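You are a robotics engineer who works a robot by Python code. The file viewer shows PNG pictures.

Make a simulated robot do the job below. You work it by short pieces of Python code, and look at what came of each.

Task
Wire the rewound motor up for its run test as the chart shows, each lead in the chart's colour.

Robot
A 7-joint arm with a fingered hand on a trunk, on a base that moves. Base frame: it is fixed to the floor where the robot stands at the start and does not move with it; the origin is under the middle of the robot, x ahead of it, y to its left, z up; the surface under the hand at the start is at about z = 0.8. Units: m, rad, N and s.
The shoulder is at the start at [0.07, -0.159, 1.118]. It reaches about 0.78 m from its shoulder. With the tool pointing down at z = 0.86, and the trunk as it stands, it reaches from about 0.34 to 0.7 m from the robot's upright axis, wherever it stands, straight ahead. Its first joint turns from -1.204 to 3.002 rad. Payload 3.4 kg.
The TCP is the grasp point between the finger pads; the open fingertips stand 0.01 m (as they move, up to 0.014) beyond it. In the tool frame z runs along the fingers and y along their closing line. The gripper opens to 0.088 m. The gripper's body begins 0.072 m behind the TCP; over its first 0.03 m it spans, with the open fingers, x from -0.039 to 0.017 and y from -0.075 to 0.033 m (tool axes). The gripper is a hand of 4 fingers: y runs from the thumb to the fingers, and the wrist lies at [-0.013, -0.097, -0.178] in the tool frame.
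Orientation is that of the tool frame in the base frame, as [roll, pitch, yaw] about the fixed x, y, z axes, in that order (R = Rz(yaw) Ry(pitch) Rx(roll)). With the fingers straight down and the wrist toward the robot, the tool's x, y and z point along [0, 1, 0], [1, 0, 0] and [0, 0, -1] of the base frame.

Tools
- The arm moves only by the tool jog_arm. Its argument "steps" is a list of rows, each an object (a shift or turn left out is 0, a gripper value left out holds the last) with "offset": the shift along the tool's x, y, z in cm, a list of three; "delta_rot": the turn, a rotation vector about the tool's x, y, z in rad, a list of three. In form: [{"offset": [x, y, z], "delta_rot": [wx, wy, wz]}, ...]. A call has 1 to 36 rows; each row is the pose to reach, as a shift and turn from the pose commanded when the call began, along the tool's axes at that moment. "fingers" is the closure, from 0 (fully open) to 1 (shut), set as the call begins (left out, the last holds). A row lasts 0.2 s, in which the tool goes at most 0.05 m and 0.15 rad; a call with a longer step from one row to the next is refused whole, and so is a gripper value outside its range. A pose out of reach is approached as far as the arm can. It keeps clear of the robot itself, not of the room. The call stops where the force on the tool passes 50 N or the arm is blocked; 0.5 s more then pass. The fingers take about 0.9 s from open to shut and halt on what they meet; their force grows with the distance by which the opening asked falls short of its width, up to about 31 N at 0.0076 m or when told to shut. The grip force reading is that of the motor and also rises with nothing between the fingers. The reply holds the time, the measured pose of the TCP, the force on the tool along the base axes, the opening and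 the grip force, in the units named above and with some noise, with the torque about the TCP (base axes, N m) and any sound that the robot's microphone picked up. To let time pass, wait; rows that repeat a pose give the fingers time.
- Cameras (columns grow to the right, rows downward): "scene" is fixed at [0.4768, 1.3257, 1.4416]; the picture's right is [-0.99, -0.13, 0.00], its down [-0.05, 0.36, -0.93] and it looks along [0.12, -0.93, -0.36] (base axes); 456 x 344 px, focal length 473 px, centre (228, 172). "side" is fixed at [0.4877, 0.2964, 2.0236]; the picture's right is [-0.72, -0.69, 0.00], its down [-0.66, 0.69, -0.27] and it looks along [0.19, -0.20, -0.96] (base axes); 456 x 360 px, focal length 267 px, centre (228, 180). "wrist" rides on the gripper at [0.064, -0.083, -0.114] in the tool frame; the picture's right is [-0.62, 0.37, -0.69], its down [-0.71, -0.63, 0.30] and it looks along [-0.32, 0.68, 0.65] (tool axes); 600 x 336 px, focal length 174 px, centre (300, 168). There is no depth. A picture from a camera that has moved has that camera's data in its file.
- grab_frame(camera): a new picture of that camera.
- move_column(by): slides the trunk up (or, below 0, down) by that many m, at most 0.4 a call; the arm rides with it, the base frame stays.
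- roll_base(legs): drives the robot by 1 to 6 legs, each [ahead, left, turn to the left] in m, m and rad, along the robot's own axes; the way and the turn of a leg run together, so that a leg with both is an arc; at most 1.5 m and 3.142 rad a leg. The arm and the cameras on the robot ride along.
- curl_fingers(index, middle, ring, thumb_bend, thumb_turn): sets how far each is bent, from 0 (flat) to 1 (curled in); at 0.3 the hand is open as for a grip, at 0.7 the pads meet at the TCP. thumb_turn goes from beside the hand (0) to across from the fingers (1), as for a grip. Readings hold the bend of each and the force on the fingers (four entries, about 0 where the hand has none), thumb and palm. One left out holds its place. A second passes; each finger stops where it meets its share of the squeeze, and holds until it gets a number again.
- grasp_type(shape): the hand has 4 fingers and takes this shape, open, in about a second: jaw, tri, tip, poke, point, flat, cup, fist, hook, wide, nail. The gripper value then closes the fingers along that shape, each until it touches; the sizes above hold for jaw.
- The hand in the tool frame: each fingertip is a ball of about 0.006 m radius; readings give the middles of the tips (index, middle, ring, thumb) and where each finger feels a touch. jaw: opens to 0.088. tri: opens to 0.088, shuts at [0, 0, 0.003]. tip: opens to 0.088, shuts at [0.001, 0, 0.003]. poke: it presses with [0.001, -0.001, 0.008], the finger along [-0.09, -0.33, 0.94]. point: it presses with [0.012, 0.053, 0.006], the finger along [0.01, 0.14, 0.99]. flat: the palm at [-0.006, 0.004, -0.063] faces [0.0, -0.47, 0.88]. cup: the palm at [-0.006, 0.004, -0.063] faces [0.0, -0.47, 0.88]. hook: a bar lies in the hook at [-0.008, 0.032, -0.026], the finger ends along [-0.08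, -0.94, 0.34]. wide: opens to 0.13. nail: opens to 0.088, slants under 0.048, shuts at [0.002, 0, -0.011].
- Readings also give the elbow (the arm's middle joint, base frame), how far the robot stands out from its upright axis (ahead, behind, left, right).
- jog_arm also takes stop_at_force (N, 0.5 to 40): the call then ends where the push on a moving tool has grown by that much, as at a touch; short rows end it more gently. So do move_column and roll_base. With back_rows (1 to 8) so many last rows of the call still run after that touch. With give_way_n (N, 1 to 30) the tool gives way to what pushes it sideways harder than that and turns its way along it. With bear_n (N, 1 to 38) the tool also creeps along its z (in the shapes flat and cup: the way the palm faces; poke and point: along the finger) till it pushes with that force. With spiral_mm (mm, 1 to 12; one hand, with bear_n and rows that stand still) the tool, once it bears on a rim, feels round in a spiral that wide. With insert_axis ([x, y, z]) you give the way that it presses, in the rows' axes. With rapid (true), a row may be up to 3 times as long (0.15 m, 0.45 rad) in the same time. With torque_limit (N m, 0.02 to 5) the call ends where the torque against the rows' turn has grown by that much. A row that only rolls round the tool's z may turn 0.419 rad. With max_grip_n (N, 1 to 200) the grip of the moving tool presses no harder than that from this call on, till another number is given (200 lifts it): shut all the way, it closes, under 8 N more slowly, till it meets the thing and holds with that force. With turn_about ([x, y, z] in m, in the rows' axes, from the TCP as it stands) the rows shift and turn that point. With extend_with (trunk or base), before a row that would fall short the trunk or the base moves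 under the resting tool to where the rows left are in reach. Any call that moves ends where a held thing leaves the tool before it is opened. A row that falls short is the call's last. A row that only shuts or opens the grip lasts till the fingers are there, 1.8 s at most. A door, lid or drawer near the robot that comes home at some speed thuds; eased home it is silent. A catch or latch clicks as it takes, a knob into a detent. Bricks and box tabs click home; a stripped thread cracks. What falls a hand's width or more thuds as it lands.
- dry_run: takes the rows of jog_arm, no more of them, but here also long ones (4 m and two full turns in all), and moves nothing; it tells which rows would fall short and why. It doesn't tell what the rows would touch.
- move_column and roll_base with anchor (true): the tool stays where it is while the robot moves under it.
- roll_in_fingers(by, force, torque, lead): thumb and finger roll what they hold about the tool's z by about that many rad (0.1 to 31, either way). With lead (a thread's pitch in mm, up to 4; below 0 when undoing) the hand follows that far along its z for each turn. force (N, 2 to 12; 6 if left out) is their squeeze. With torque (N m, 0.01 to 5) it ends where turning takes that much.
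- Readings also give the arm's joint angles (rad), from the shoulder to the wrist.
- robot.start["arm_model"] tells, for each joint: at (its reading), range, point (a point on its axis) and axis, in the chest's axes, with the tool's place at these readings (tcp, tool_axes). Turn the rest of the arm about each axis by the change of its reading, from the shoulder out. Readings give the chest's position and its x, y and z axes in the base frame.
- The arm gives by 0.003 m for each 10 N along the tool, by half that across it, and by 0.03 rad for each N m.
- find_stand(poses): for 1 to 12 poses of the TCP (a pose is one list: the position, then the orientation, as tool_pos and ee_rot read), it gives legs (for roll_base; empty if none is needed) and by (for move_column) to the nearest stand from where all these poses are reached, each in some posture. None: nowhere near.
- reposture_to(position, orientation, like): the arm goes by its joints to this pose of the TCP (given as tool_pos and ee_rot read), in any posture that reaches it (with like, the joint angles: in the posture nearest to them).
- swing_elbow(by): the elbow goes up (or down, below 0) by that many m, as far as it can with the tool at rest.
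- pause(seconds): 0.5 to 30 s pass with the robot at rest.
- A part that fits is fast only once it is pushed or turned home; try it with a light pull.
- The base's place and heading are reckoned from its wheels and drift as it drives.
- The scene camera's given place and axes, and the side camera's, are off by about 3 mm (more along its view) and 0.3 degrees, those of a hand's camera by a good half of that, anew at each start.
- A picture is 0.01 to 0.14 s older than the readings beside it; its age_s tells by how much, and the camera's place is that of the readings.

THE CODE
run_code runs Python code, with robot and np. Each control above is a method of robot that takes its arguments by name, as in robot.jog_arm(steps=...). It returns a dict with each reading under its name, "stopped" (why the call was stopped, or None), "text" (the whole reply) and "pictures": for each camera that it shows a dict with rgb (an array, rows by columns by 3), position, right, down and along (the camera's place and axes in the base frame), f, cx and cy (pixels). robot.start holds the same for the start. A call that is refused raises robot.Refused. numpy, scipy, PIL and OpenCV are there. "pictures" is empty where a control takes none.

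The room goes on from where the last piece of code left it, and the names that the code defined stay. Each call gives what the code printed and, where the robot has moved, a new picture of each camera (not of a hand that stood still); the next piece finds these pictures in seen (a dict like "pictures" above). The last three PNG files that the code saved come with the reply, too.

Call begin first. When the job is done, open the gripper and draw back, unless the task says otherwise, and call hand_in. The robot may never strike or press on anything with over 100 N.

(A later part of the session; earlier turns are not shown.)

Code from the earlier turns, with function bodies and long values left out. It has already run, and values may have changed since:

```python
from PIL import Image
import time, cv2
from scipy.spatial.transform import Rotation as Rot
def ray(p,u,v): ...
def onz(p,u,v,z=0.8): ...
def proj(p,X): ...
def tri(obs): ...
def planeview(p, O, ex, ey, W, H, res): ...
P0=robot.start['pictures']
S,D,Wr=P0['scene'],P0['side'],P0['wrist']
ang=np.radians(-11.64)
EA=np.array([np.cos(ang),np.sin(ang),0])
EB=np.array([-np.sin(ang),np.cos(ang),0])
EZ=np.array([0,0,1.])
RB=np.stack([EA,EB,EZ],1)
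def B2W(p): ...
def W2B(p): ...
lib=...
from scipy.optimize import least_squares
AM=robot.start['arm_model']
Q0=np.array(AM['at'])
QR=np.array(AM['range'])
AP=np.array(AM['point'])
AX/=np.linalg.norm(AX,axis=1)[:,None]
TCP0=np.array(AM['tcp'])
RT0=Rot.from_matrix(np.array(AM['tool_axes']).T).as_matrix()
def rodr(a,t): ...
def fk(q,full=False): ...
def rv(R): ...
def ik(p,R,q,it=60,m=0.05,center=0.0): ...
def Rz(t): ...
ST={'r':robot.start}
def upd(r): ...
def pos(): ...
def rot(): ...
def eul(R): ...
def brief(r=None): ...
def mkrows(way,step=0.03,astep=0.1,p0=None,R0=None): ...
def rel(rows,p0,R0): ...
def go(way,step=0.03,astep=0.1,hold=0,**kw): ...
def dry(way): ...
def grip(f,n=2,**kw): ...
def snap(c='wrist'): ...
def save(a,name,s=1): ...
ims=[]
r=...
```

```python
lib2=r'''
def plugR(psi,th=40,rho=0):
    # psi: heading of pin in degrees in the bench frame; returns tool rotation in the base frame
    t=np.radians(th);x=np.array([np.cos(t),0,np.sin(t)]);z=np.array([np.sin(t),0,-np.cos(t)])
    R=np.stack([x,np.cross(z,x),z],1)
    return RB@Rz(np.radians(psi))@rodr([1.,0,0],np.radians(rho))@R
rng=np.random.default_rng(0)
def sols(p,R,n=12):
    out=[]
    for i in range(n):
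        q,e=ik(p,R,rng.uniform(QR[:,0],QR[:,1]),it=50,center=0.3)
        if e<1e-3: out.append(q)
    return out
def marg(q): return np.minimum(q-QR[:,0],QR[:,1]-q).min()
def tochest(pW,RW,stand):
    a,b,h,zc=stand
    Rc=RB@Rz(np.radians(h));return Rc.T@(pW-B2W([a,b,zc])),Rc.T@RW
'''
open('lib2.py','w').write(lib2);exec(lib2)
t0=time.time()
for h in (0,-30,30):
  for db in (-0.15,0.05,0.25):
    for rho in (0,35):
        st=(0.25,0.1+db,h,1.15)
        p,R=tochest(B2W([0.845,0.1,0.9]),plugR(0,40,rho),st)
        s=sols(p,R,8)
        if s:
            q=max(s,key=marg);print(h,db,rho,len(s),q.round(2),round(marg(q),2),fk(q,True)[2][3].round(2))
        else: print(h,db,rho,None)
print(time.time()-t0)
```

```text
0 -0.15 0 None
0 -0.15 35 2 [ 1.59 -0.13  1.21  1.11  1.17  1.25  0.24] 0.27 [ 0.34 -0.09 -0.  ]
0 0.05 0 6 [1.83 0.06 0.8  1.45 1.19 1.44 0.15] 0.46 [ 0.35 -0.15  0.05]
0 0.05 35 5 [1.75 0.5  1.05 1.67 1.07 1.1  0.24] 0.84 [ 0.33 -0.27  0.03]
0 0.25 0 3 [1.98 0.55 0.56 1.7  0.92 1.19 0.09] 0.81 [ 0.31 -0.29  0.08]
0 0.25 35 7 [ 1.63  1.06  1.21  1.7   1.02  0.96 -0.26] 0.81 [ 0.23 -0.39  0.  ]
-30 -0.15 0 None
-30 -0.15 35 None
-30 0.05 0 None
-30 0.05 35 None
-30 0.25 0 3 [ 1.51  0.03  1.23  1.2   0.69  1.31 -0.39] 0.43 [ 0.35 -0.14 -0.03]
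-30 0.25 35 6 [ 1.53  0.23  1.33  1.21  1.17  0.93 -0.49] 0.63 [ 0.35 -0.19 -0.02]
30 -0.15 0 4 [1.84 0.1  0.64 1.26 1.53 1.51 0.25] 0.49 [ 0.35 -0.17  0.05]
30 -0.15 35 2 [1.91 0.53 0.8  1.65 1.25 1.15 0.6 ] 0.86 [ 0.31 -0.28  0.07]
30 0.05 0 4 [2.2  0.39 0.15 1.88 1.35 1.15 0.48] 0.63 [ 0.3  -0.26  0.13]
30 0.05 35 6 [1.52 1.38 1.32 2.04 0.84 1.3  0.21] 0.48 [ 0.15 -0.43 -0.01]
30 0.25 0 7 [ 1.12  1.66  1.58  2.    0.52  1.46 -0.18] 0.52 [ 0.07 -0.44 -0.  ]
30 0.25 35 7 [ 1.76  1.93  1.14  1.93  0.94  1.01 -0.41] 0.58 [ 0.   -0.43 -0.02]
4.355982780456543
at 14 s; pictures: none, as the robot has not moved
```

```python
lib3=r'''
def base(): 
    x,y,h=ST['r']['robot x, y, heading'];p=W2B([x,y,0]);return np.array([p[0],p[1],np.degrees(h-ang)])
def stand():
    c=W2B(ST['r']['chest position']);return (c[0],c[1],base()[2],c[2])
def drive(a,b,h=None,**kw):
    x,y,hh=ST['r']['robot x, y, heading']
    d=Rz(-hh)@(B2W([a,b,0])-np.array([x,y,0]));legs=[]
    if np.linalg.norm(d)>0.003: legs.append([float(d[0]),float(d[1]),0])
    if h is not None and abs(np.radians(h)+ang-hh)>0.01: legs.append([0,0,float(np.radians(h)+ang-hh)])
    if legs:
        r=upd(robot.roll_base(legs=legs,**kw));print('base',base().round(3),r['stopped'])
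def qnow(): return np.array(ST['r']['joint angles'])
'''
open('lib3.py','w').write(lib3);exec(lib3)
upd(robot.grasp_type(shape='tip'))
drive(0.12,0.3,0)
brief()
pT=B2W([0.62,0.15,1.1]);RT=plugR(0,40,20)
p,R=tochest(pT,RT,stand())
q,e=ik(p,R,[1.9,0.5,0.8,1.6,1.1,1.2,0.2],center=0.3);print(q,e)
for s in np.linspace(0,1,9):
    pp,RR,pts,_=fk(qnow()*(1-s)+q*s,True);print((pp+[0.12,0.3,1.117]).round(2),(pts[3]+[0.12,0.3,1.117]).round(2),(pts[5]+[0.12,0.3,1.117]).round(2))
```

```text
base [ 0.12   0.308 -0.278] None
t 18.2 B [ 0.537  -0.1234  1.2043] F [-0.6  0.1 -0.7] open 0.08 gf 0.1 q [ 2.96  0.12 -0.89  1.48  0.62 -1.1  -1.06] stop None
[ 2.3979  0.8579  1.0985  2.0769  1.4401  1.5801 -0.1347] 3.0763029825715593e-06
[ 0.54 -0.13  1.21] [0.26 0.09 1.39] [ 0.44 -0.14  1.38]
[ 0.63 -0.08  1.15] [0.28 0.07 1.37] [ 0.51 -0.11  1.31]
[ 0.69 -0.03  1.11] [0.3  0.05 1.36] [ 0.55 -0.06  1.25]
[0.73 0.03 1.09] [0.31 0.03 1.34] [ 0.57 -0.    1.21]
[0.74 0.08 1.07] [0.33 0.01 1.33] [0.58 0.06 1.19]
[0.74 0.12 1.06] [ 0.33 -0.    1.31] [0.57 0.11 1.18]
[0.71 0.14 1.06] [ 0.34 -0.02  1.29] [0.56 0.15 1.19]
[0.67 0.15 1.08] [ 0.34 -0.04  1.28] [0.53 0.18 1.22]
[0.62 0.15 1.1 ] [ 0.34 -0.05  1.26] [0.5  0.19 1.25]
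at 18 s; pictures: scene, wrist, side
```

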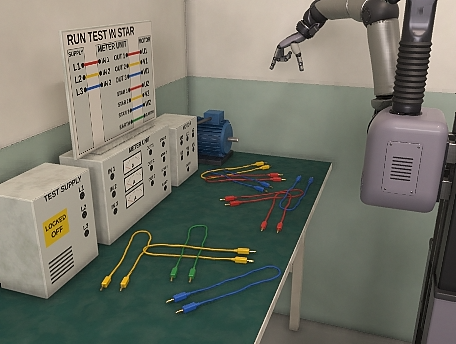

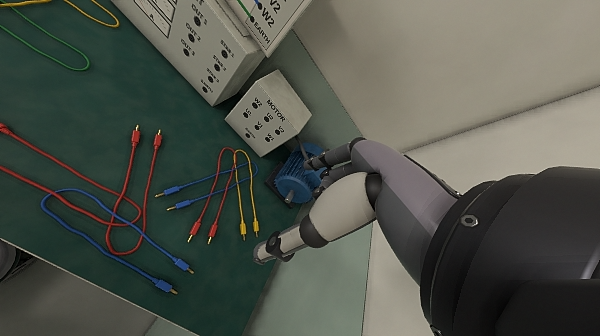

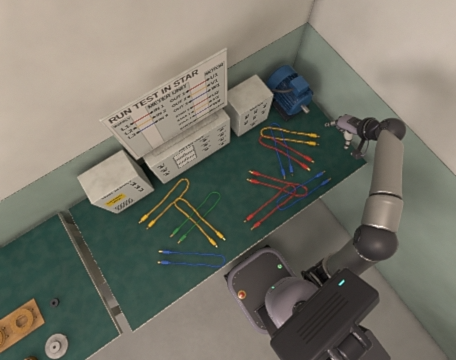

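```python
r=upd(robot.reposture_to(position=[float(x) for x in pT],orientation=eul(RT),like=[float(x) for x in q]));brief()
save(snap()['rgb'],'w.png',2.5)
```

```text
t 24.2 B [0.6203 0.1497 1.1009] F [-0.1 -0.8 -0.2] open 0.08 gf 0.0 q [ 2.43  0.85  1.07  2.08  1.45  1.57 -0.13] stop None
at 24 s; pictures: scene, wrist, side, w.png
```

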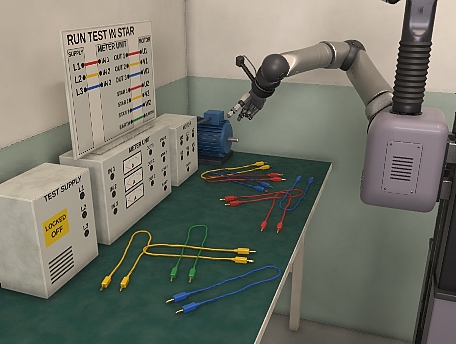

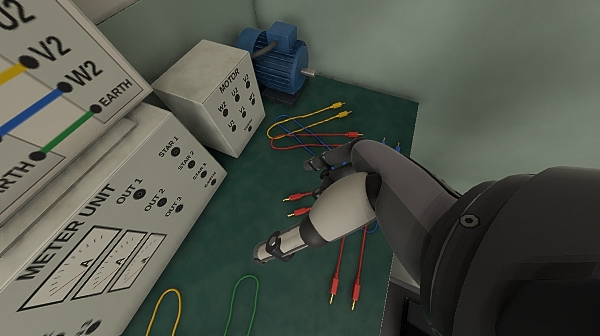

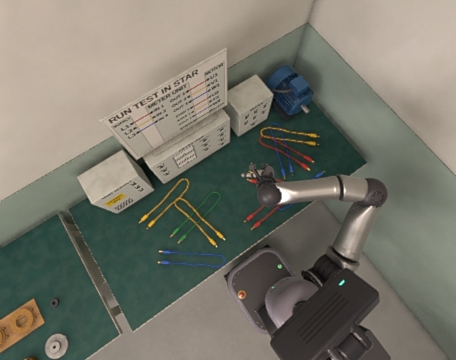

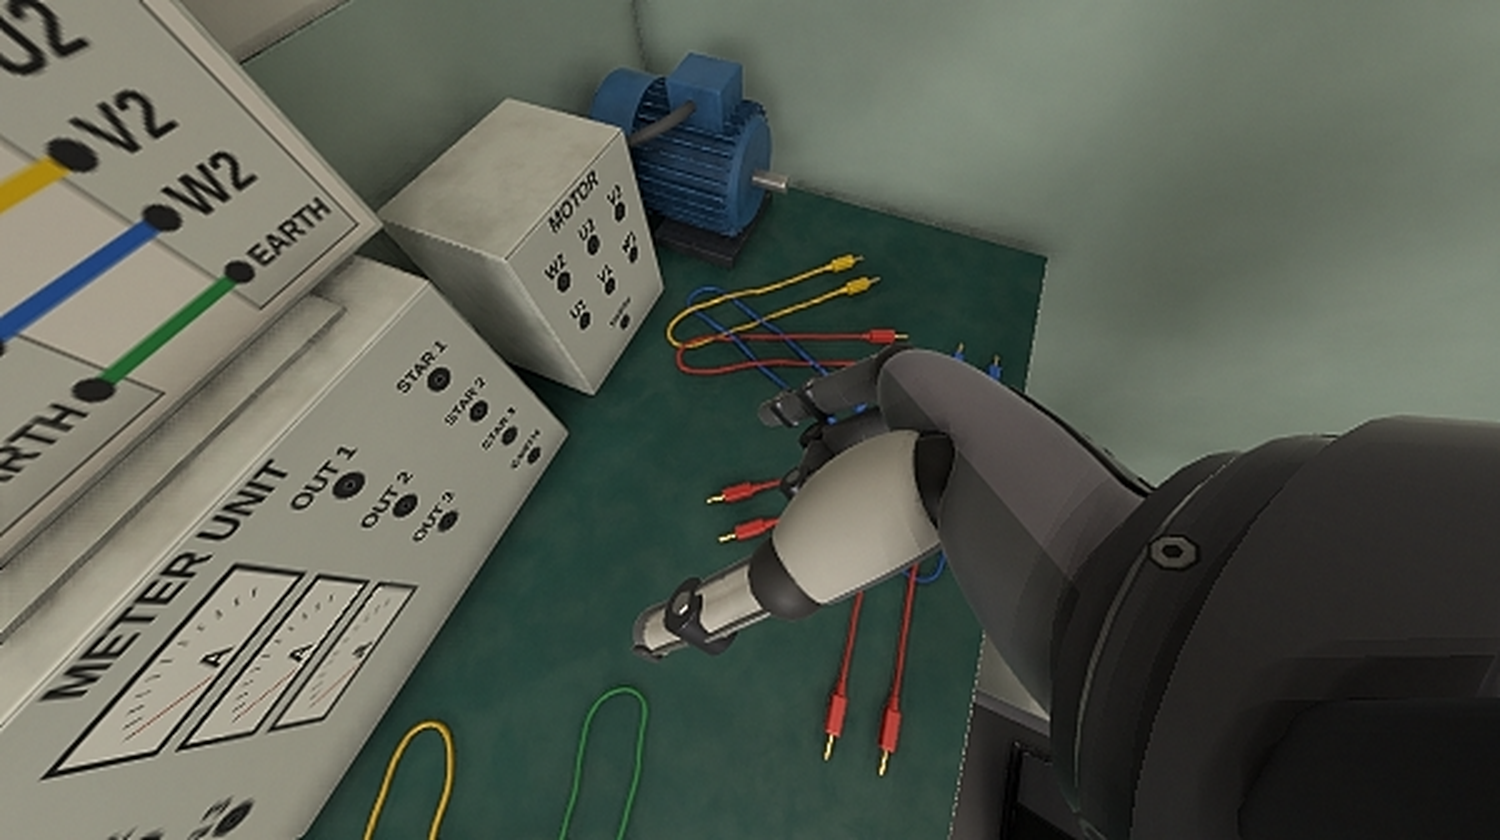

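```python
def shot():
    r=robot.grab_frame(camera='wrist');p=dict(r['pictures']['wrist']);p['tp']=pos();p['tR']=rot();p['base']=base();return p
r=robot.grab_frame(camera='wrist');print(r.keys(), r['text'])
SV=[shot()]
grip(0.7)
views=[([0.68,0.08,0.90],(0,40,0)),([0.76,0.05,0.90],(0,50,20)),([0.74,-0.08,0.92],(0,60,30)),([0.70,0.0,0.90],(25,45,0)),([0.76,0.18,0.93],(10,60,20)),([0.62,0.07,0.87],(36,40,0))]
for pB,o in views:
    w=[(B2W(pB),plugR(*o))]
    t=dry(w);print(t[:200])
    go(w,hold=1);brief();SV.append(shot())
save(np.vstack([np.hstack([SV[i]['rgb'][:,:400] for i in (1,2,3)]),np.hstack([SV[i]['rgb'][:,:400] for i in (4,5,6)])]),'sv.png',1.3)
```

```text
dict_keys(['stopped', 'text', 'taken', 'pictures']) taken
every row is in reach
fingertips at the last pose, as now bent (base frame): [[0.681, -0.076, 0.896], [0.652, -0.05, 0.925], [0.637, -0.044, 0.922], [0.687, -0.041, 0.897]]
t 30.3 B [0.6785 0.079  0.8993] F [-0.4 -0.3  0.3] open 0.023 gf 0.1 q [2.01 0.68 0.72 1.91 0.89 1.41 0.05] stop None
every row is in reach
fingertips at the last pose, as now bent (base frame): [[0.755, -0.12, 0.892], [0.72, -0.101, 0.92], [0.707, -0.093, 0.915], [0.762, -0.085, 0.905]]
t 31.7 B [0.7609 0.0481 0.8992] F [ 0.  -0.2  0.3] open 0.023 gf 0.0 q [1.91 0.77 0.8  1.61 0.86 0.99 0.08] stop None
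every row is in reach
fingertips at the last pose, as now bent (base frame): [[0.71, -0.24, 0.91], [0.671, -0.222, 0.934], [0.659, -0.212, 0.928], [0.715, -0.208, 0.93]]
t 33.4 B [ 0.7422 -0.0776  0.9217] F [-0.2  1.  -1.5] open 0.023 gf 0.1 q [2.01 1.15 0.75 1.61 0.77 0.72 0.02] stop None
every row is in reach
fingertips at the last pose, as now bent (base frame): [[0.691, -0.157, 0.897], [0.651, -0.145, 0.923], [0.636, -0.146, 0.918], [0.681, -0.12, 0.897]]
t 35.4 B [0.6976 0.0006 0.8987] F [-0.6 -0.  -0.1] open 0.023 gf 0.1 q [ 2.09  1.14  0.61  1.91  0.44  0.87 -0.34] stop None
every row is in reach
fingertips at the last pose, as now bent (base frame): [[0.784, 0.006, 0.924], [0.743, 0.022, 0.946], [0.73, 0.028, 0.939], [0.784, 0.042, 0.937]]
t 38.1 B [0.7618 0.1813 0.9295] F [0.1 0.3 0.1] open 0.023 gf 0.0 q [1.82 0.61 0.99 1.72 0.68 1.17 0.28] stop None
every row is in reach
fingertips at the last pose, as now bent (base frame): [[0.63, -0.073, 0.869], [0.59, -0.068, 0.898], [0.575, -0.071, 0.894], [0.613, -0.039, 0.87]]
t 40.3 B [0.6187 0.0707 0.8711] F [-0.5 -0.2  0. ] open 0.023 gf 0.2 q [ 2.15  1.23  0.49  2.23  0.29  0.97 -0.37] stop None
at 40 s; pictures: scene, wrist, side, sv.png
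```

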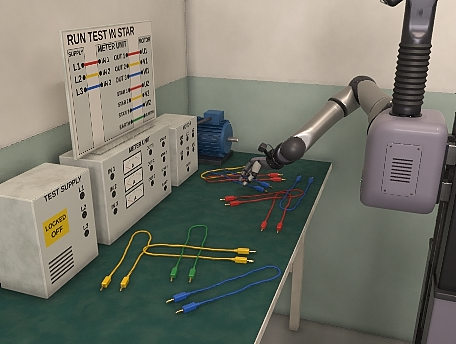

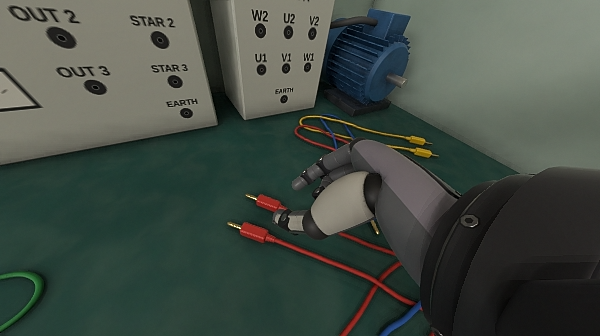

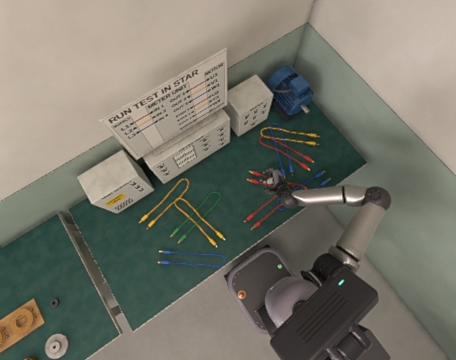

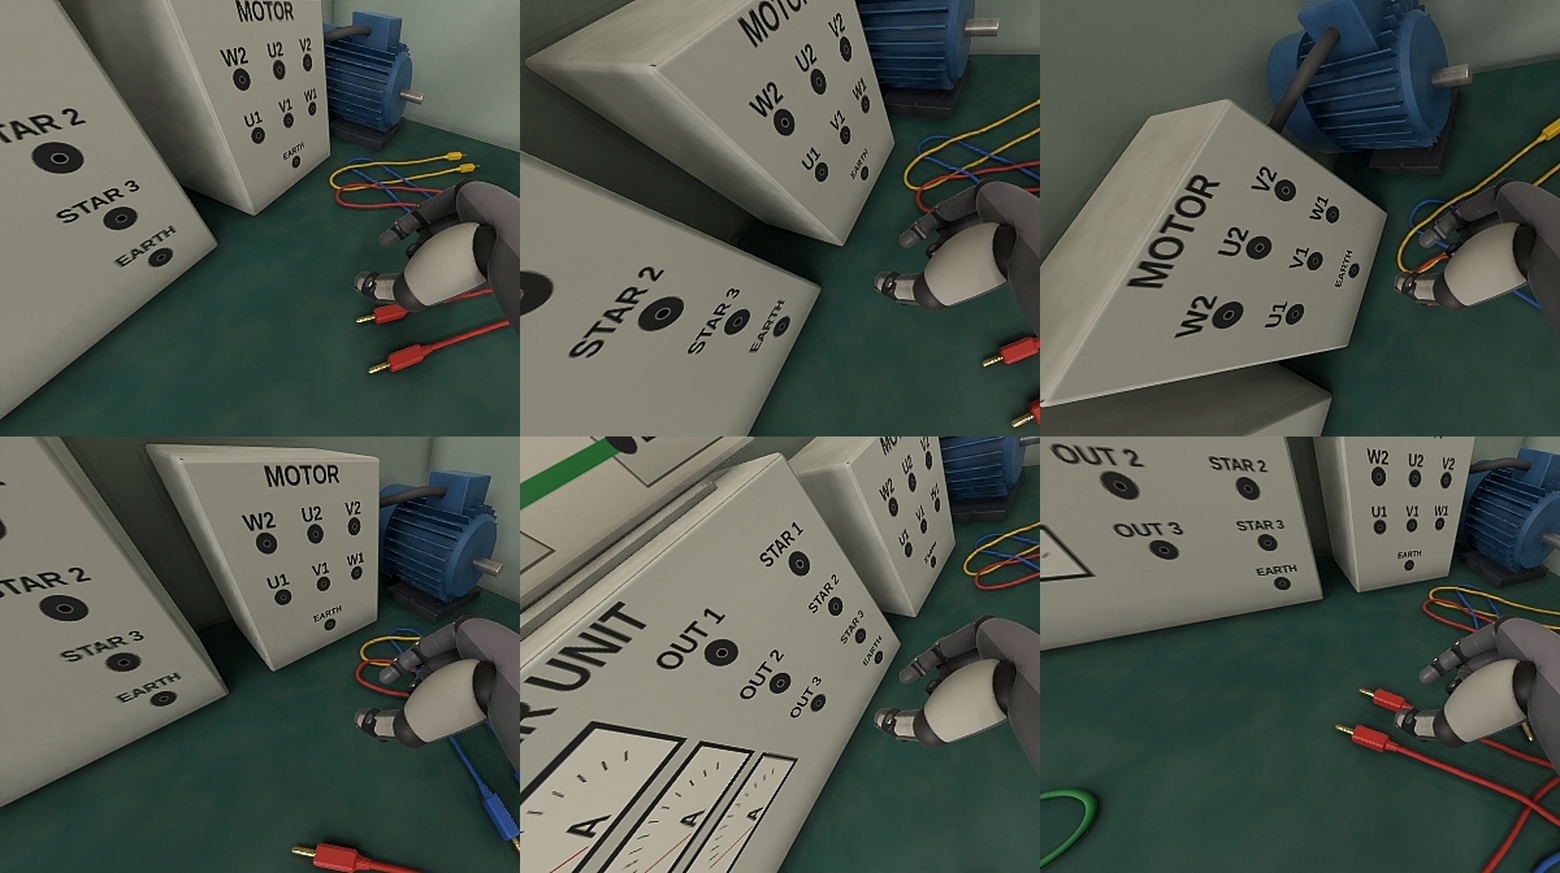

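```python
ps=[];cs=[]
for i in range(6):
    r=upd(robot.pause(seconds=0.5));p=snap();ps.append(np.r_[r['tool_pos'],r['ee_rot'],r['joint angles']]);cs.append(np.r_[p['position'],p['along']])
print(np.std(ps,0));print(np.std(cs,0));print(np.array(ps)[:,:3])
for p in SV:
    R=p['tR'];print(R.T@(p['position']-p['tp']),R.T@p['along'],R.T@p['right'],p['age_s'])
SOCK={}
for i,z in enumerate([0.985,0.935,0.885]):
    SOCK[f'L{i+1}']=[0.862,0.54,z];SOCK[f'IN{i+1}']=[0.862,0.41,z];SOCK[f'OUT{i+1}']=[0.862,0.198,z];SOCK[f'STAR{i+1}']=[0.862,0.114,z]
SOCK['E']=[0.862,0.114,0.835];SOCK['EM']=[0.862,-0.069,0.835]
for n,b in zip(['W2','U2','V2'],[-0.019,-0.069,-0.119]):SOCK[n]=[0.862,b,0.95]
for n,b in zip(['U1','V1','W1'],[-0.019,-0.069,-0.119]):SOCK[n]=[0.862,b,0.895]
SOCK={k:np.array(v) for k,v in SOCK.items()}
ims=[]
for p in SV:
    im=np.ascontiguousarray(planeview(p,B2W([0.862,0.25,1.02]),-EB,-EZ,420,220,0.001))
    for k,v in SOCK.items(): cv2.drawMarker(im,(int(round((0.25-v[1])*1000)),int(round((1.02-v[2])*1000))),(255,0,0),0,6)
    ims.append(im)
ims.append(ims[0]*0);ims.append(ims[0]*0)
save(np.vstack([np.hstack(ims[i:i+3]) for i in (0,3,6)]),'rect.png',1.2)
save(SV[6]['rgb'][175:265,210:340],'plug.png',8)
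```

```text
[0.0002 0.0001 0.0004 0.     0.     0.     0.     0.     0.     0.     0.0007 0.     0.    ]
[0.     0.     0.     0.0001 0.     0.0001]
[[ 0.6202 -0.0558  0.8706]
 [ 0.6207 -0.0562  0.8717]
 [ 0.6207 -0.0561  0.8717]
 [ 0.6207 -0.0562  0.8717]
 [ 0.6207 -0.0562  0.8717]
 [ 0.6207 -0.0562  0.8717]]
[ 0.0637 -0.0836 -0.113 ] [-0.3243  0.6843  0.6532] [-0.6194  0.3683 -0.6932] 0.043
[ 0.0646 -0.0848 -0.1149] [-0.3253  0.683   0.6539] [-0.62    0.3681 -0.6929] 0.038
[ 0.064  -0.0855 -0.1139] [-0.3263  0.6822  0.6543] [-0.6196  0.3682 -0.6931] 0.036
[ 0.0647 -0.0838 -0.1161] [-0.323   0.6836  0.6546] [-0.6204  0.3694 -0.6919] 0.032
[ 0.0657 -0.0819 -0.1129] [-0.3267  0.6815  0.6548] [-0.6206  0.3678 -0.6925] 0.045
[ 0.0636 -0.0844 -0.1137] [-0.326   0.6839  0.6528] [-0.6195  0.367  -0.6939] 0.023
[ 0.0635 -0.0823 -0.1157] [-0.3254  0.6815  0.6555] [-0.621   0.3685 -0.6917] 0.035
at 43 s; pictures: scene, wrist, side, rect.png, plug.png
```

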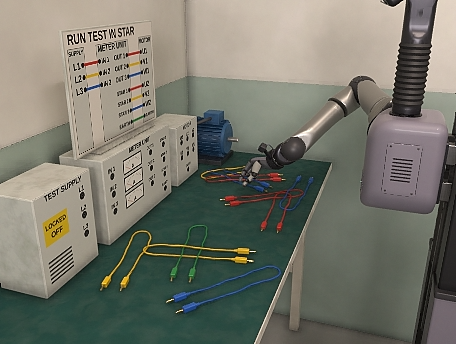

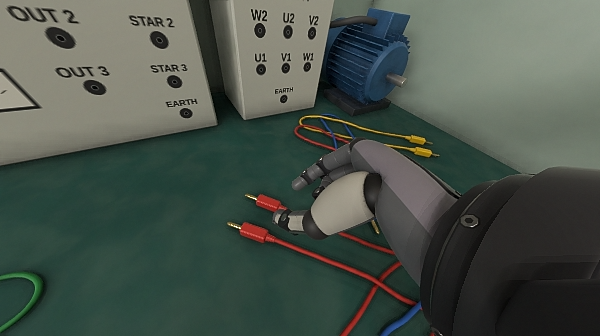

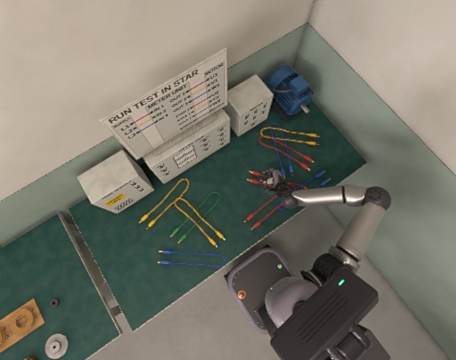

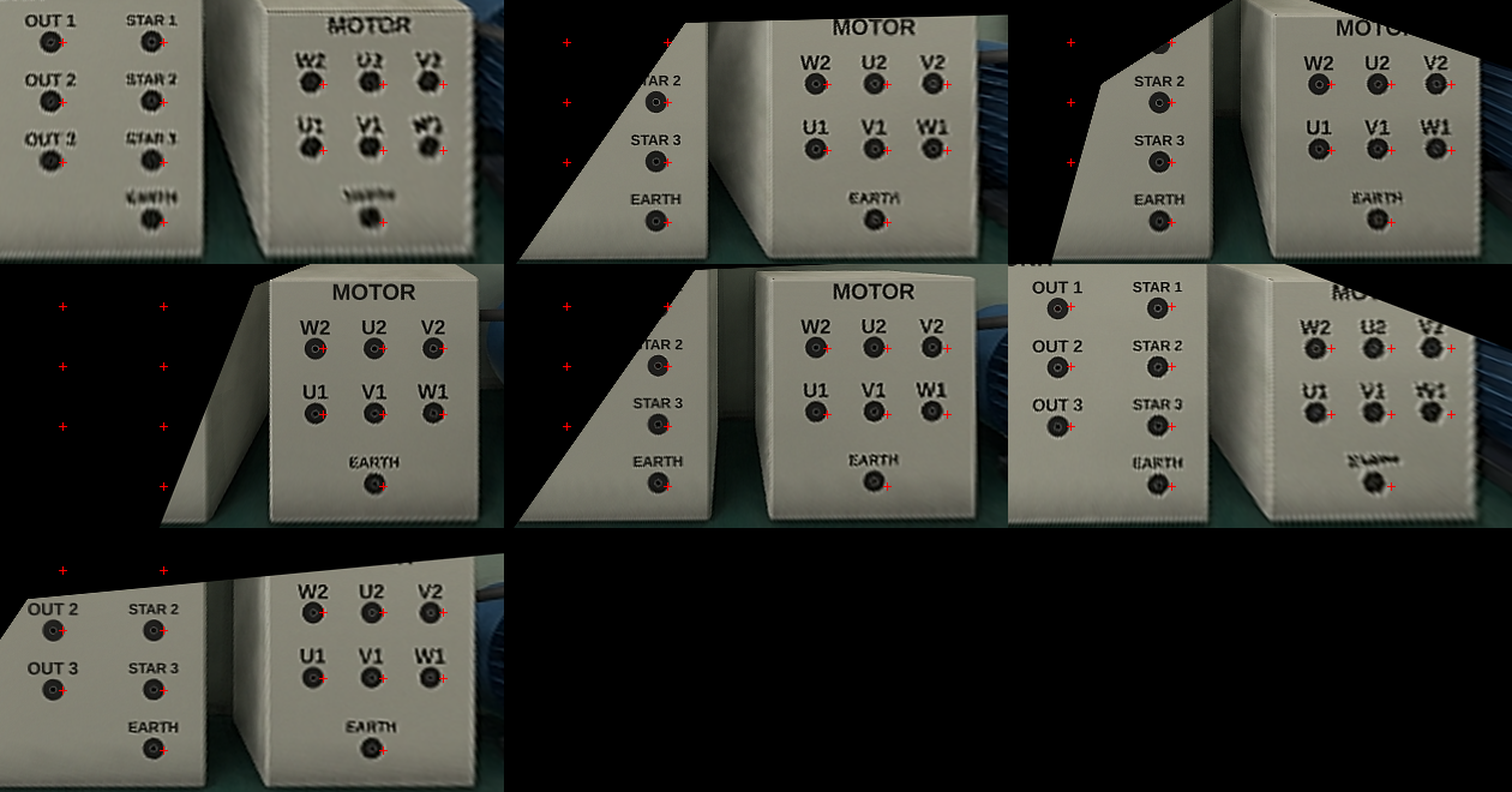

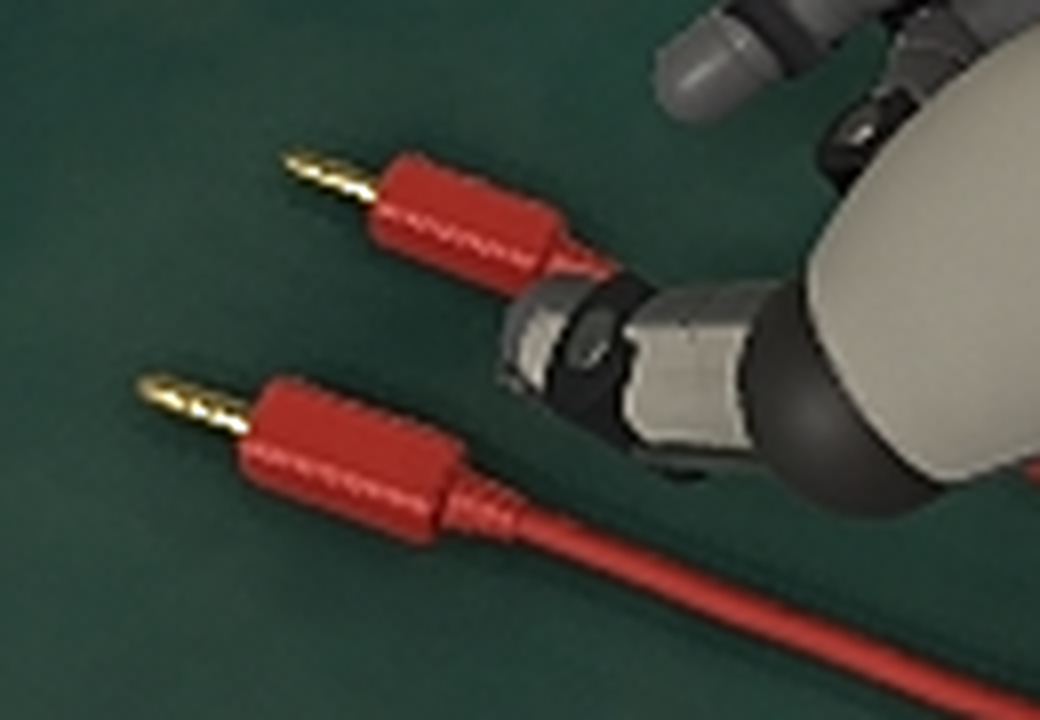

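```python
lib4=r'''
def disc_find(p,sB,T=None,search=0.018,res=0.0005,rad=0.009):
    # sB: socket in bench frame (T: optional function bench->odometry frame). returns pixel, score
    f=T or B2W
    n=int((search+0.016)/res);O=f(sB+np.array([0,n*res,n*res]));c=f(sB)
    ex=f(sB+[0,-1,0])-c;ey=f(sB+[0,0,-1])-c
    uv=proj(p,c)
    if (c-p['position'])@p['along']<0.02 or not(6<uv[0]<594 and 6<uv[1]<330): return None
    im=planeview(p,O,ex,ey,2*n+1,2*n+1,res).astype(np.float32).min(2)
    m=int(0.012/res);yy,xx=np.mgrid[-m:m+1,-m:m+1]*res;rr=np.hypot(xx,yy)
    tp=np.clip((rr-rad)/0.0015+0.5,0,1).astype(np.float32)
    cc=cv2.matchTemplate(im,tp,cv2.TM_CCOEFF_NORMED)
    k=int(search/res);c0=n-m;cc=cc[c0-k:c0+k+1,c0-k:c0+k+1]
    i,j=np.unravel_index(cc.argmax(),cc.shape)
    if i in(0,2*k) or j in(0,2*k): return None
    di=0.5*(cc[i-1,j]-cc[i+1,j])/(cc[i-1,j]-2*cc[i,j]+cc[i+1,j]);dj=0.5*(cc[i,j-1]-cc[i,j+1])/(cc[i,j-1]-2*cc[i,j]+cc[i,j+1])
    X=c+ex*(j+dj-k)*res+ey*(i+di-k)*res
    return proj(p,X),float(cc[i,j]),X
def camR(p):
    return Rot.from_matrix(np.stack([p['right'],p['down'],p['along']],1)).as_matrix()
def corr(p,x):
    R=camR(p);q=dict(p);q['position']=np.array(p['position'])+R@x[:3];R2=R@Rot.from_rotvec(x[3:6]).as_matrix()
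    q['right'],q['down'],q['along']=R2.T;return q
'''
open('lib4.py','w').write(lib4);exec(lib4)
# more views, settled
def settle_shot():
    upd(robot.pause(seconds=0.5));return shot()
views=[([0.70,0.15,0.95],(20,70,0)),([0.78,0.10,0.95],(0,45,40)),([0.76,-0.03,0.90],(0,45,-10)),([0.72,0.0,0.98],(-15,55,20)),([0.74,0.30,0.93],(0,45,20)),([0.74,0.40,0.93],(15,50,10)),([0.72,0.50,0.95],(20,55,10)),([0.70,0.25,0.98],(40,65,0))]
SV=[settle_shot()]+SV[:0]
for pB,o in views:
    w=[(B2W(pB),plugR(*o))]
    t=dry(w)
    if not t.startswith('every'): print(pB,t[:300]);continue
    go(w);SV.append(settle_shot());brief()
obs=[]
for i,p in enumerate(SV):
    for k,s in SOCK.items():
        d=disc_find(p,s+[0,0.009,0.001])
        if d and d[1]>0.85: obs.append((i,k,d[0]))
print(len(obs),{k:sum(o[1]==k for o in obs) for k in SOCK})
```

```text
t 46.0 B [0.6983 0.1478 0.9499] F [0.3 0.1 0.3] open 0.023 gf 0.0 q [1.86 0.83 0.84 2.09 0.14 1.4  0.31] stop None
t 48.8 B [0.7814 0.1004 0.9489] F [ 0.3  0.1 -0.3] open 0.023 gf 0.2 q [ 1.9   0.8   1.05  1.49  1.3   0.92 -0.24] stop None
t 51.7 B [ 0.7591 -0.0298  0.9026] F [0.5 0.4 0.3] open 0.023 gf 0.1 q [ 1.88  0.74  0.72  1.52  0.66  1.23 -0.15] stop None
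t 54.1 B [ 0.7209 -0.001   0.9796] F [-1.   0.4 -0.3] open 0.023 gf 0.1 q [2.03 0.96 0.93 1.79 0.87 1.36 0.16] stop None
t 57.4 B [0.7401 0.3012 0.9283] F [-0.8  0.1  0.4] open 0.023 gf 0.1 q [1.79 0.22 1.12 1.45 1.1  1.4  0.17] stop None
t 59.2 B [0.7407 0.3993 0.9307] F [ 0.5 -0.2 -0.4] open 0.023 gf 0.0 q [ 1.77 -0.06  1.07  1.29  1.    1.38  0.08] stop None
t 61.6 B [0.721  0.5022 0.9486] F [-0.2 -0.   0.9] open 0.023 gf 0.1 q [ 1.73 -0.35  1.1   1.03  0.98  1.39  0.06] stop None
t 64.5 B [0.6984 0.247  0.9801] F [ 0.8 -0.4  0. ] open 0.023 gf 0.0 q [2.08 0.62 0.73 2.1  0.24 1.12 0.29] stop None
122 {'L1': 2, 'IN1': 3, 'OUT1': 6, 'STAR1': 5, 'L2': 3, 'IN2': 4, 'OUT2': 7, 'STAR2': 7, 'L3': 3, 'IN3': 4, 'OUT3': 7, 'STAR3': 6, 'E': 7, 'EM': 9, 'W2': 8, 'U2': 8, 'V2': 7, 'U1': 9, 'V1': 9, 'W1': 8}
at 65 s; pictures: scene, wrist, side
```

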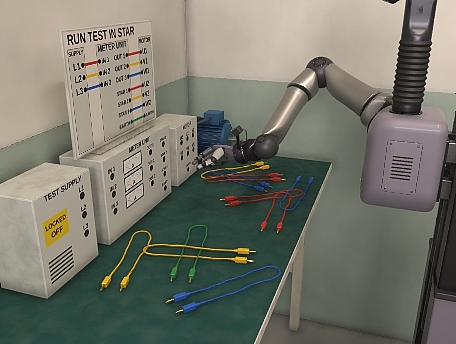

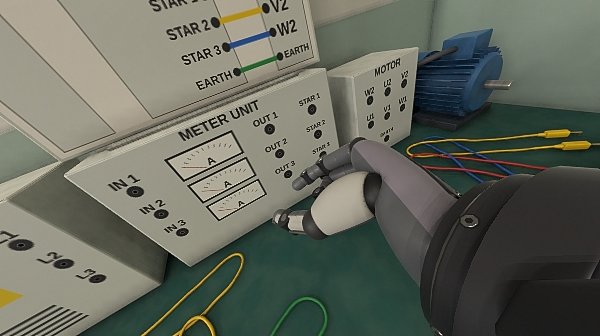

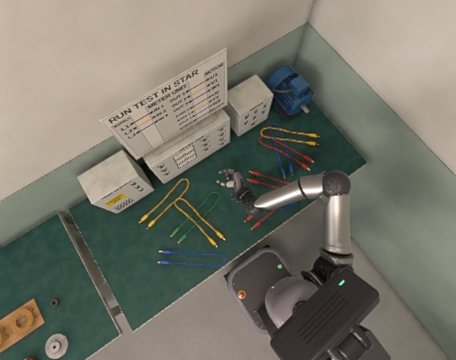

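```python
names=list(SOCK)
def unpack(x):
    S_={k:B2W([x[6]+x[7]*x[10+2*i],x[10+2*i],x[11+2*i]]) for i,k in enumerate(names)}
    return S_
def res(x,free):
    S_=unpack(x);ps=[corr(p,x[:6]) for p in SV];out=[]
    for i,k,uv in obs:
        e=proj(ps[i],S_[k])-[300,168];r2=(e@e)/174**2
        e=e*(1+x[8]+x[9]*r2)
        out+=list(e+[300,168]-uv)
    return np.r_[out,x[:3]/0.01,x[3:6]/0.02,x[8:10]*(1 if free else 1e4)]
x0=np.r_[np.zeros(6),0.862,0,0,0,np.ravel([SOCK[k][1:]+[0.009,0] for k in names])]
for free in (True,False):
    s=least_squares(res,x0,args=(free,),loss='soft_l1',f_scale=0.3,x_scale=0.001)
    print(s.x[:10],np.sqrt(np.mean(s.fun[:-8]**2)),np.abs(s.fun[:-8]).max())
    print({k:s.x[10+2*i:12+2*i].round(4).tolist() for i,k in enumerate(names)})
    e=s.fun[:-8].reshape(-1,2)
    print([e[[o[0]==i for o in obs]].mean(0).round(2).tolist() for i in range(len(SV))])
im=planeview(shot(),B2W([0.915,0.5,1.2]),-EB,-EZ,500,170,0.001);save(im,'chart.png',2)
im=planeview(P0['scene'],B2W([0.915,0.5,1.38]),-EB,-EZ,500,350,0.001);save(im,'chart2.png',2)
```

```text
[-0.0012  0.0003 -0.0032 -0.002   0.0002  0.0002  0.8643 -0.0037 -0.0024 -0.003 ] 0.284034799371663 1.1281348169018202
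{'L1': [0.5515, 0.9863], 'IN1': [0.421, 0.9862], 'OUT1': [0.2112, 0.9866], 'STAR1': [0.1261, 0.9865], 'L2': [0.5517, 0.9365], 'IN2': [0.4211, 0.9367], 'OUT2': [0.211, 0.9366], 'STAR2': [0.1259, 0.9365], 'L3': [0.5517, 0.8864], 'IN3': [0.4211, 0.8867], 'OUT3': [0.211, 0.8865], 'STAR3': [0.126, 0.8864], 'E': [0.1264, 0.8367], 'EM': [-0.0582, 0.8368], 'W2': [-0.0083, 0.9517], 'U2': [-0.0582, 0.9517], 'V2': [-0.1082, 0.9518], 'U1': [-0.0083, 0.8967], 'V1': [-0.0583, 0.8967], 'W1': [-0.1083, 0.8966]}
[[-0.38, -0.26], [0.17, 0.14], [-0.32, -0.04], [0.81, -0.12], [0.12, 0.01], [0.0, 0.08], [-0.08, -0.17], [0.12, 0.28], [0.13, 0.06]]
[-0.0015  0.0002 -0.0045 -0.001   0.0003  0.0008  0.8645 -0.0025 -0.     -0.    ] 0.3316808933734013 1.9818757467812134
{'L1': [0.5512, 0.9862], 'IN1': [0.4211, 0.9865], 'OUT1': [0.2111, 0.9869], 'STAR1': [0.126, 0.9869], 'L2': [0.5518, 0.9364], 'IN2': [0.4211, 0.9367], 'OUT2': [0.2108, 0.9367], 'STAR2': [0.1257, 0.9368], 'L3': [0.5517, 0.8863], 'IN3': [0.4211, 0.8866], 'OUT3': [0.2109, 0.8867], 'STAR3': [0.1259, 0.8868], 'E': [0.1262, 0.837], 'EM': [-0.0584, 0.8371], 'W2': [-0.0085, 0.952], 'U2': [-0.0584, 0.9521], 'V2': [-0.1082, 0.9521], 'U1': [-0.0085, 0.897], 'V1': [-0.0585, 0.897], 'W1': [-0.1084, 0.8969]}
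[[-0.27, -0.26], [0.23, 0.15], [-0.32, -0.02], [1.24, -0.14], [0.16, 0.1], [-0.08, 0.1], [-0.11, -0.24], [0.13, 0.21], [0.13, 0.06]]
at 65 s; pictures: chart.png, chart2.png
```

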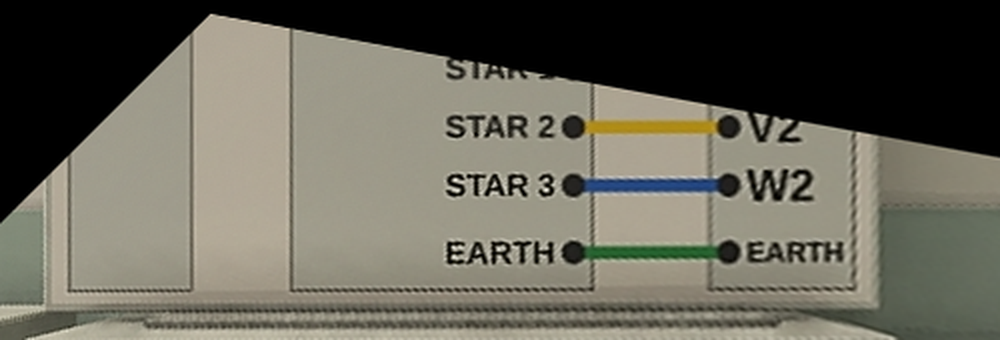

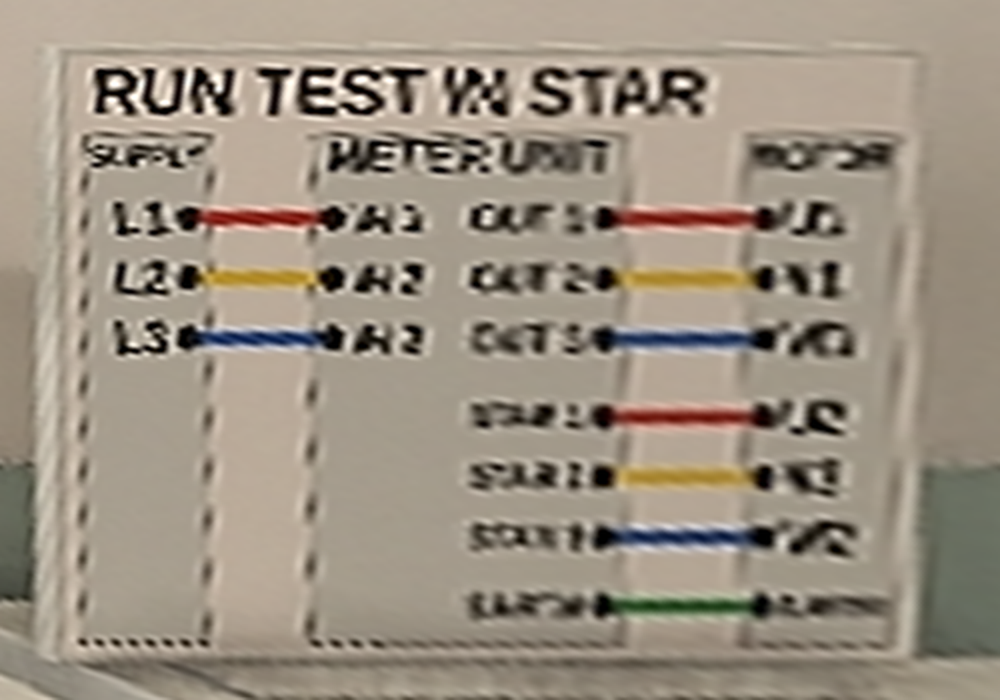

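```python
for p in SV:
    R=p['tR'];print(R.T@(p['position']-p['tp']),R.T@p['along'],R.T@p['right'])
G={}
for i,z in enumerate([0.9865,0.9365,0.8865]):
    G[f'L{i+1}']=[0.5515,z];G[f'IN{i+1}']=[0.421,z];G[f'OUT{i+1}']=[0.211,z];G[f'STAR{i+1}']=[0.126,z]
G['E']=[0.126,0.8365];G['EM']=[-0.0584,0.8365]
for n,b in zip(['W2','U2','V2'],[-0.0084,-0.0584,-0.1084]):G[n]=[b,0.9515]
for n,b in zip(['U1','V1','W1'],[-0.0084,-0.0584,-0.1084]):G[n]=[b,0.8965]
def res2(x):
    out=[];ps=[corr(p,x[10+6*i:16+6*i]) for i,p in enumerate(SV)]
    for i,k,uv in obs:
        b,z=G[k];a=0.864
        if k[0]=='L': a+=x[4];b+=x[5]
        if k[0] in'UVW' or k=='EM': a+=x[6];b+=x[7]
        e=proj(ps[i],B2W([a,b,z]))-[300,168];r2=(e@e)/174**2
        e=e*(1+x[0]+x[1]*r2)
        out+=list(e+[300+x[2],168+x[3]]-uv)
    return np.r_[out,x[10:]/0.1,x[8:10]]
s2=least_squares(res2,np.zeros(10+6*len(SV)),loss='soft_l1',f_scale=0.2,x_scale=0.001)
print(s2.x[:8],np.sqrt(np.mean(s2.fun[:2*len(obs)]**2)))
for i,p in enumerate(SV):
    x=s2.x[10+6*i:16+6*i];print(x*1000,W2B(camR(p)@x[:3])*1000,W2B(camR(p)@x[3:])*1000)
```

```text
[ 0.0627 -0.0831 -0.1149] [-0.3263  0.6824  0.654 ] [-0.6209  0.3669 -0.6927]
[ 0.0646 -0.0843 -0.1148] [-0.3245  0.6846  0.6528] [-0.6189  0.3682 -0.6938]
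[ 0.0632 -0.0836 -0.1149] [-0.3267  0.6826  0.6537] [-0.6192  0.3681 -0.6937]
[ 0.0649 -0.0835 -0.1143] [-0.3264  0.6819  0.6546] [-0.6187  0.3694 -0.6933]
[ 0.0635 -0.0826 -0.1156] [-0.3242  0.6833  0.6542] [-0.6207  0.3683 -0.6922]
[ 0.0631 -0.0835 -0.1147] [-0.3251  0.6836  0.6535] [-0.6203  0.3673 -0.693 ]
[ 0.0643 -0.0848 -0.1144] [-0.3256  0.684   0.6529] [-0.6202  0.3667 -0.6934]
[ 0.0638 -0.0855 -0.1139] [-0.3253  0.684   0.6529] [-0.6185  0.3684 -0.6941]
[ 0.0639 -0.0839 -0.1135] [-0.3232  0.6833  0.6547] [-0.6197  0.37   -0.6921]
[-0.002  -0.0011 -0.6723 -0.4938 -0.     -0.0004 -0.0002 -0.0004] 0.04824875247000206
[-3.1473  1.4052 -4.0174  2.6266  2.0784  3.0125] [-1.4233  4.882   1.4695] [-1.1145 -2.9233 -3.2413]
[-2.0888  1.0532 -2.2341  2.0874 -0.046   3.2903] [-0.3371  3.0244  1.0969] [ 0.9026 -2.9038 -2.4369]
[-1.8291  0.9676 -3.387   2.7866 -1.8308  5.0763] [0.6315 1.789  3.4863] [-0.8769 -3.0548 -5.1754]
[-0.5136  0.7869 -2.6566  1.8914  0.3417  3.9086] [-0.3662  2.6761  0.803 ] [-0.951  -3.5898 -2.2759]
[-1.      1.4108 -2.7214  2.3861 -1.0673  6.9021] [0.4513 2.6315 1.8076] [-0.8324 -4.4923 -5.7964]
[-2.4841  0.8096 -3.1213  1.4703 -0.9446  3.4079] [1.3533 2.842  2.5807] [-0.3061 -2.7051 -2.6938]
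[-3.0919  0.0144 -2.6687  1.9534 -0.166   2.9282] [1.3472 3.0435 2.3673] [-0.2563 -2.6002 -2.3645]
[-2.6188 -0.0804 -2.6975  0.5014 -1.1411  4.2248] [0.5931 2.7364 2.5103] [ 2.2885 -2.804  -2.5105]
[-3.0249  1.0351 -3.8133  2.6534  2.2763  4.3884] [-2.1021  3.9455  2.1858] [ 1.3088 -2.2202 -4.9838]
at 65 s; pictures: none, as the robot has not moved
```

```python
lib5=r'''
K1,K2,DCX,DCY=-0.002,-0.0011,-0.6,-0.5
def proj(p,X):
    X=np.asarray(X,float)-np.array(p['position'])
    z=X@np.array(p['along']);x=(X@np.array(p['right']))/z;y=(X@np.array(p['down']))/z
    if p['f']<200:
        r2=np.minimum(x*x+y*y,6);s=1+K1*r2+K2*r2*r2
        return np.stack([p['cx']+DCX+p['f']*x*s,p['cy']+DCY+p['f']*y*s],-1)
    return np.stack([p['cx']-0.5+p['f']*x,p['cy']-0.5+p['f']*y],-1)
def ray(p,u,v):
    if p['f']<200:
        x=(u-p['cx']-DCX)/p['f'];y=(v-p['cy']-DCY)/p['f'];r2=x*x+y*y;s=1+K1*r2+K2*r2*r2;r2/=s*s;s=1+K1*r2+K2*r2*r2;x/=s;y/=s
    else: x=(u-p['cx']+0.5)/p['f'];y=(v-p['cy']+0.5)/p['f']
    d=np.array(p['along'])+np.array(p['right'])*x+np.array(p['down'])*y
    return np.array(p['position']),d/np.linalg.norm(d)
'''
open('lib5.py','w').write(lib5);exec(lib5)
def res3(x):
    out=[];ps=[corr(p,x[:6]) for p in SV]
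    Rg=Rot.from_rotvec(x[9:12]).as_matrix()
    for i,k,uv in obs:
        b,z=G[k];c=np.array([0.864,0.1,0.9])
        out+=list(proj(ps[i],B2W(Rg@(np.array([0.864,b,z])-c)+c+x[6:9]))-uv)
    return np.r_[out,x[:3]/0.002,x[3:6]/0.004]
s3=least_squares(res3,np.zeros(12),loss='soft_l1',f_scale=0.5,x_scale=0.001);print(s3.x*1000,np.sqrt(np.mean(s3.fun[:-6]**2)))
# camera in tool, as given
CT=np.mean([p['tR'].T@(p['position']-p['tp']) for p in SV],0);CR=Rot.from_matrix([p['tR'].T@camR(p) for p in SV]).mean().as_matrix();print(CT,CR)
# fingertips overlay
p=SV[-1];q=corr(p,s3.x[:6]);r=ST['r'];print(r['fingertips'])
im=np.array(Image.fromarray(p['rgb'][160:250,260:350]).resize((900,900),Image.LANCZOS))
Rt=camR(p)@CR.T;pt=p['position']-Rt@CT
for cam,col in((p,(255,0,0)),(q,(0,255,0))):
  for i in (0,3):
    X=pt+Rt@np.array(r['fingertips'][i]);uv=proj(cam,X);d=(X-cam['position'])@cam['along']
    cv2.circle(im,tuple(int(v) for v in (uv+0.5-[260,160])*10),int(0.006/d*1740),col,1)
save(im,'tips.png',0.7)
```

```text
[-1.8974  0.564  -2.817   0.5473 -0.8251 -0.5911 -0.0684  0.3075 -0.4614 -0.1931  0.648   4.0794] 0.3011074604959807
[ 0.0638 -0.0839 -0.1146] [[-0.6197 -0.7143 -0.3253]
 [ 0.3682 -0.6305  0.6833]
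 [-0.6932  0.3037  0.6537]]
[[0.0003, 0.0179, 0.0035], [-0.0071, -0.0028, -0.0397], [-0.0215, -0.0063, -0.0469], [-0.0003, -0.0198, 0.0027]]
at 65 s; pictures: tips.png
```

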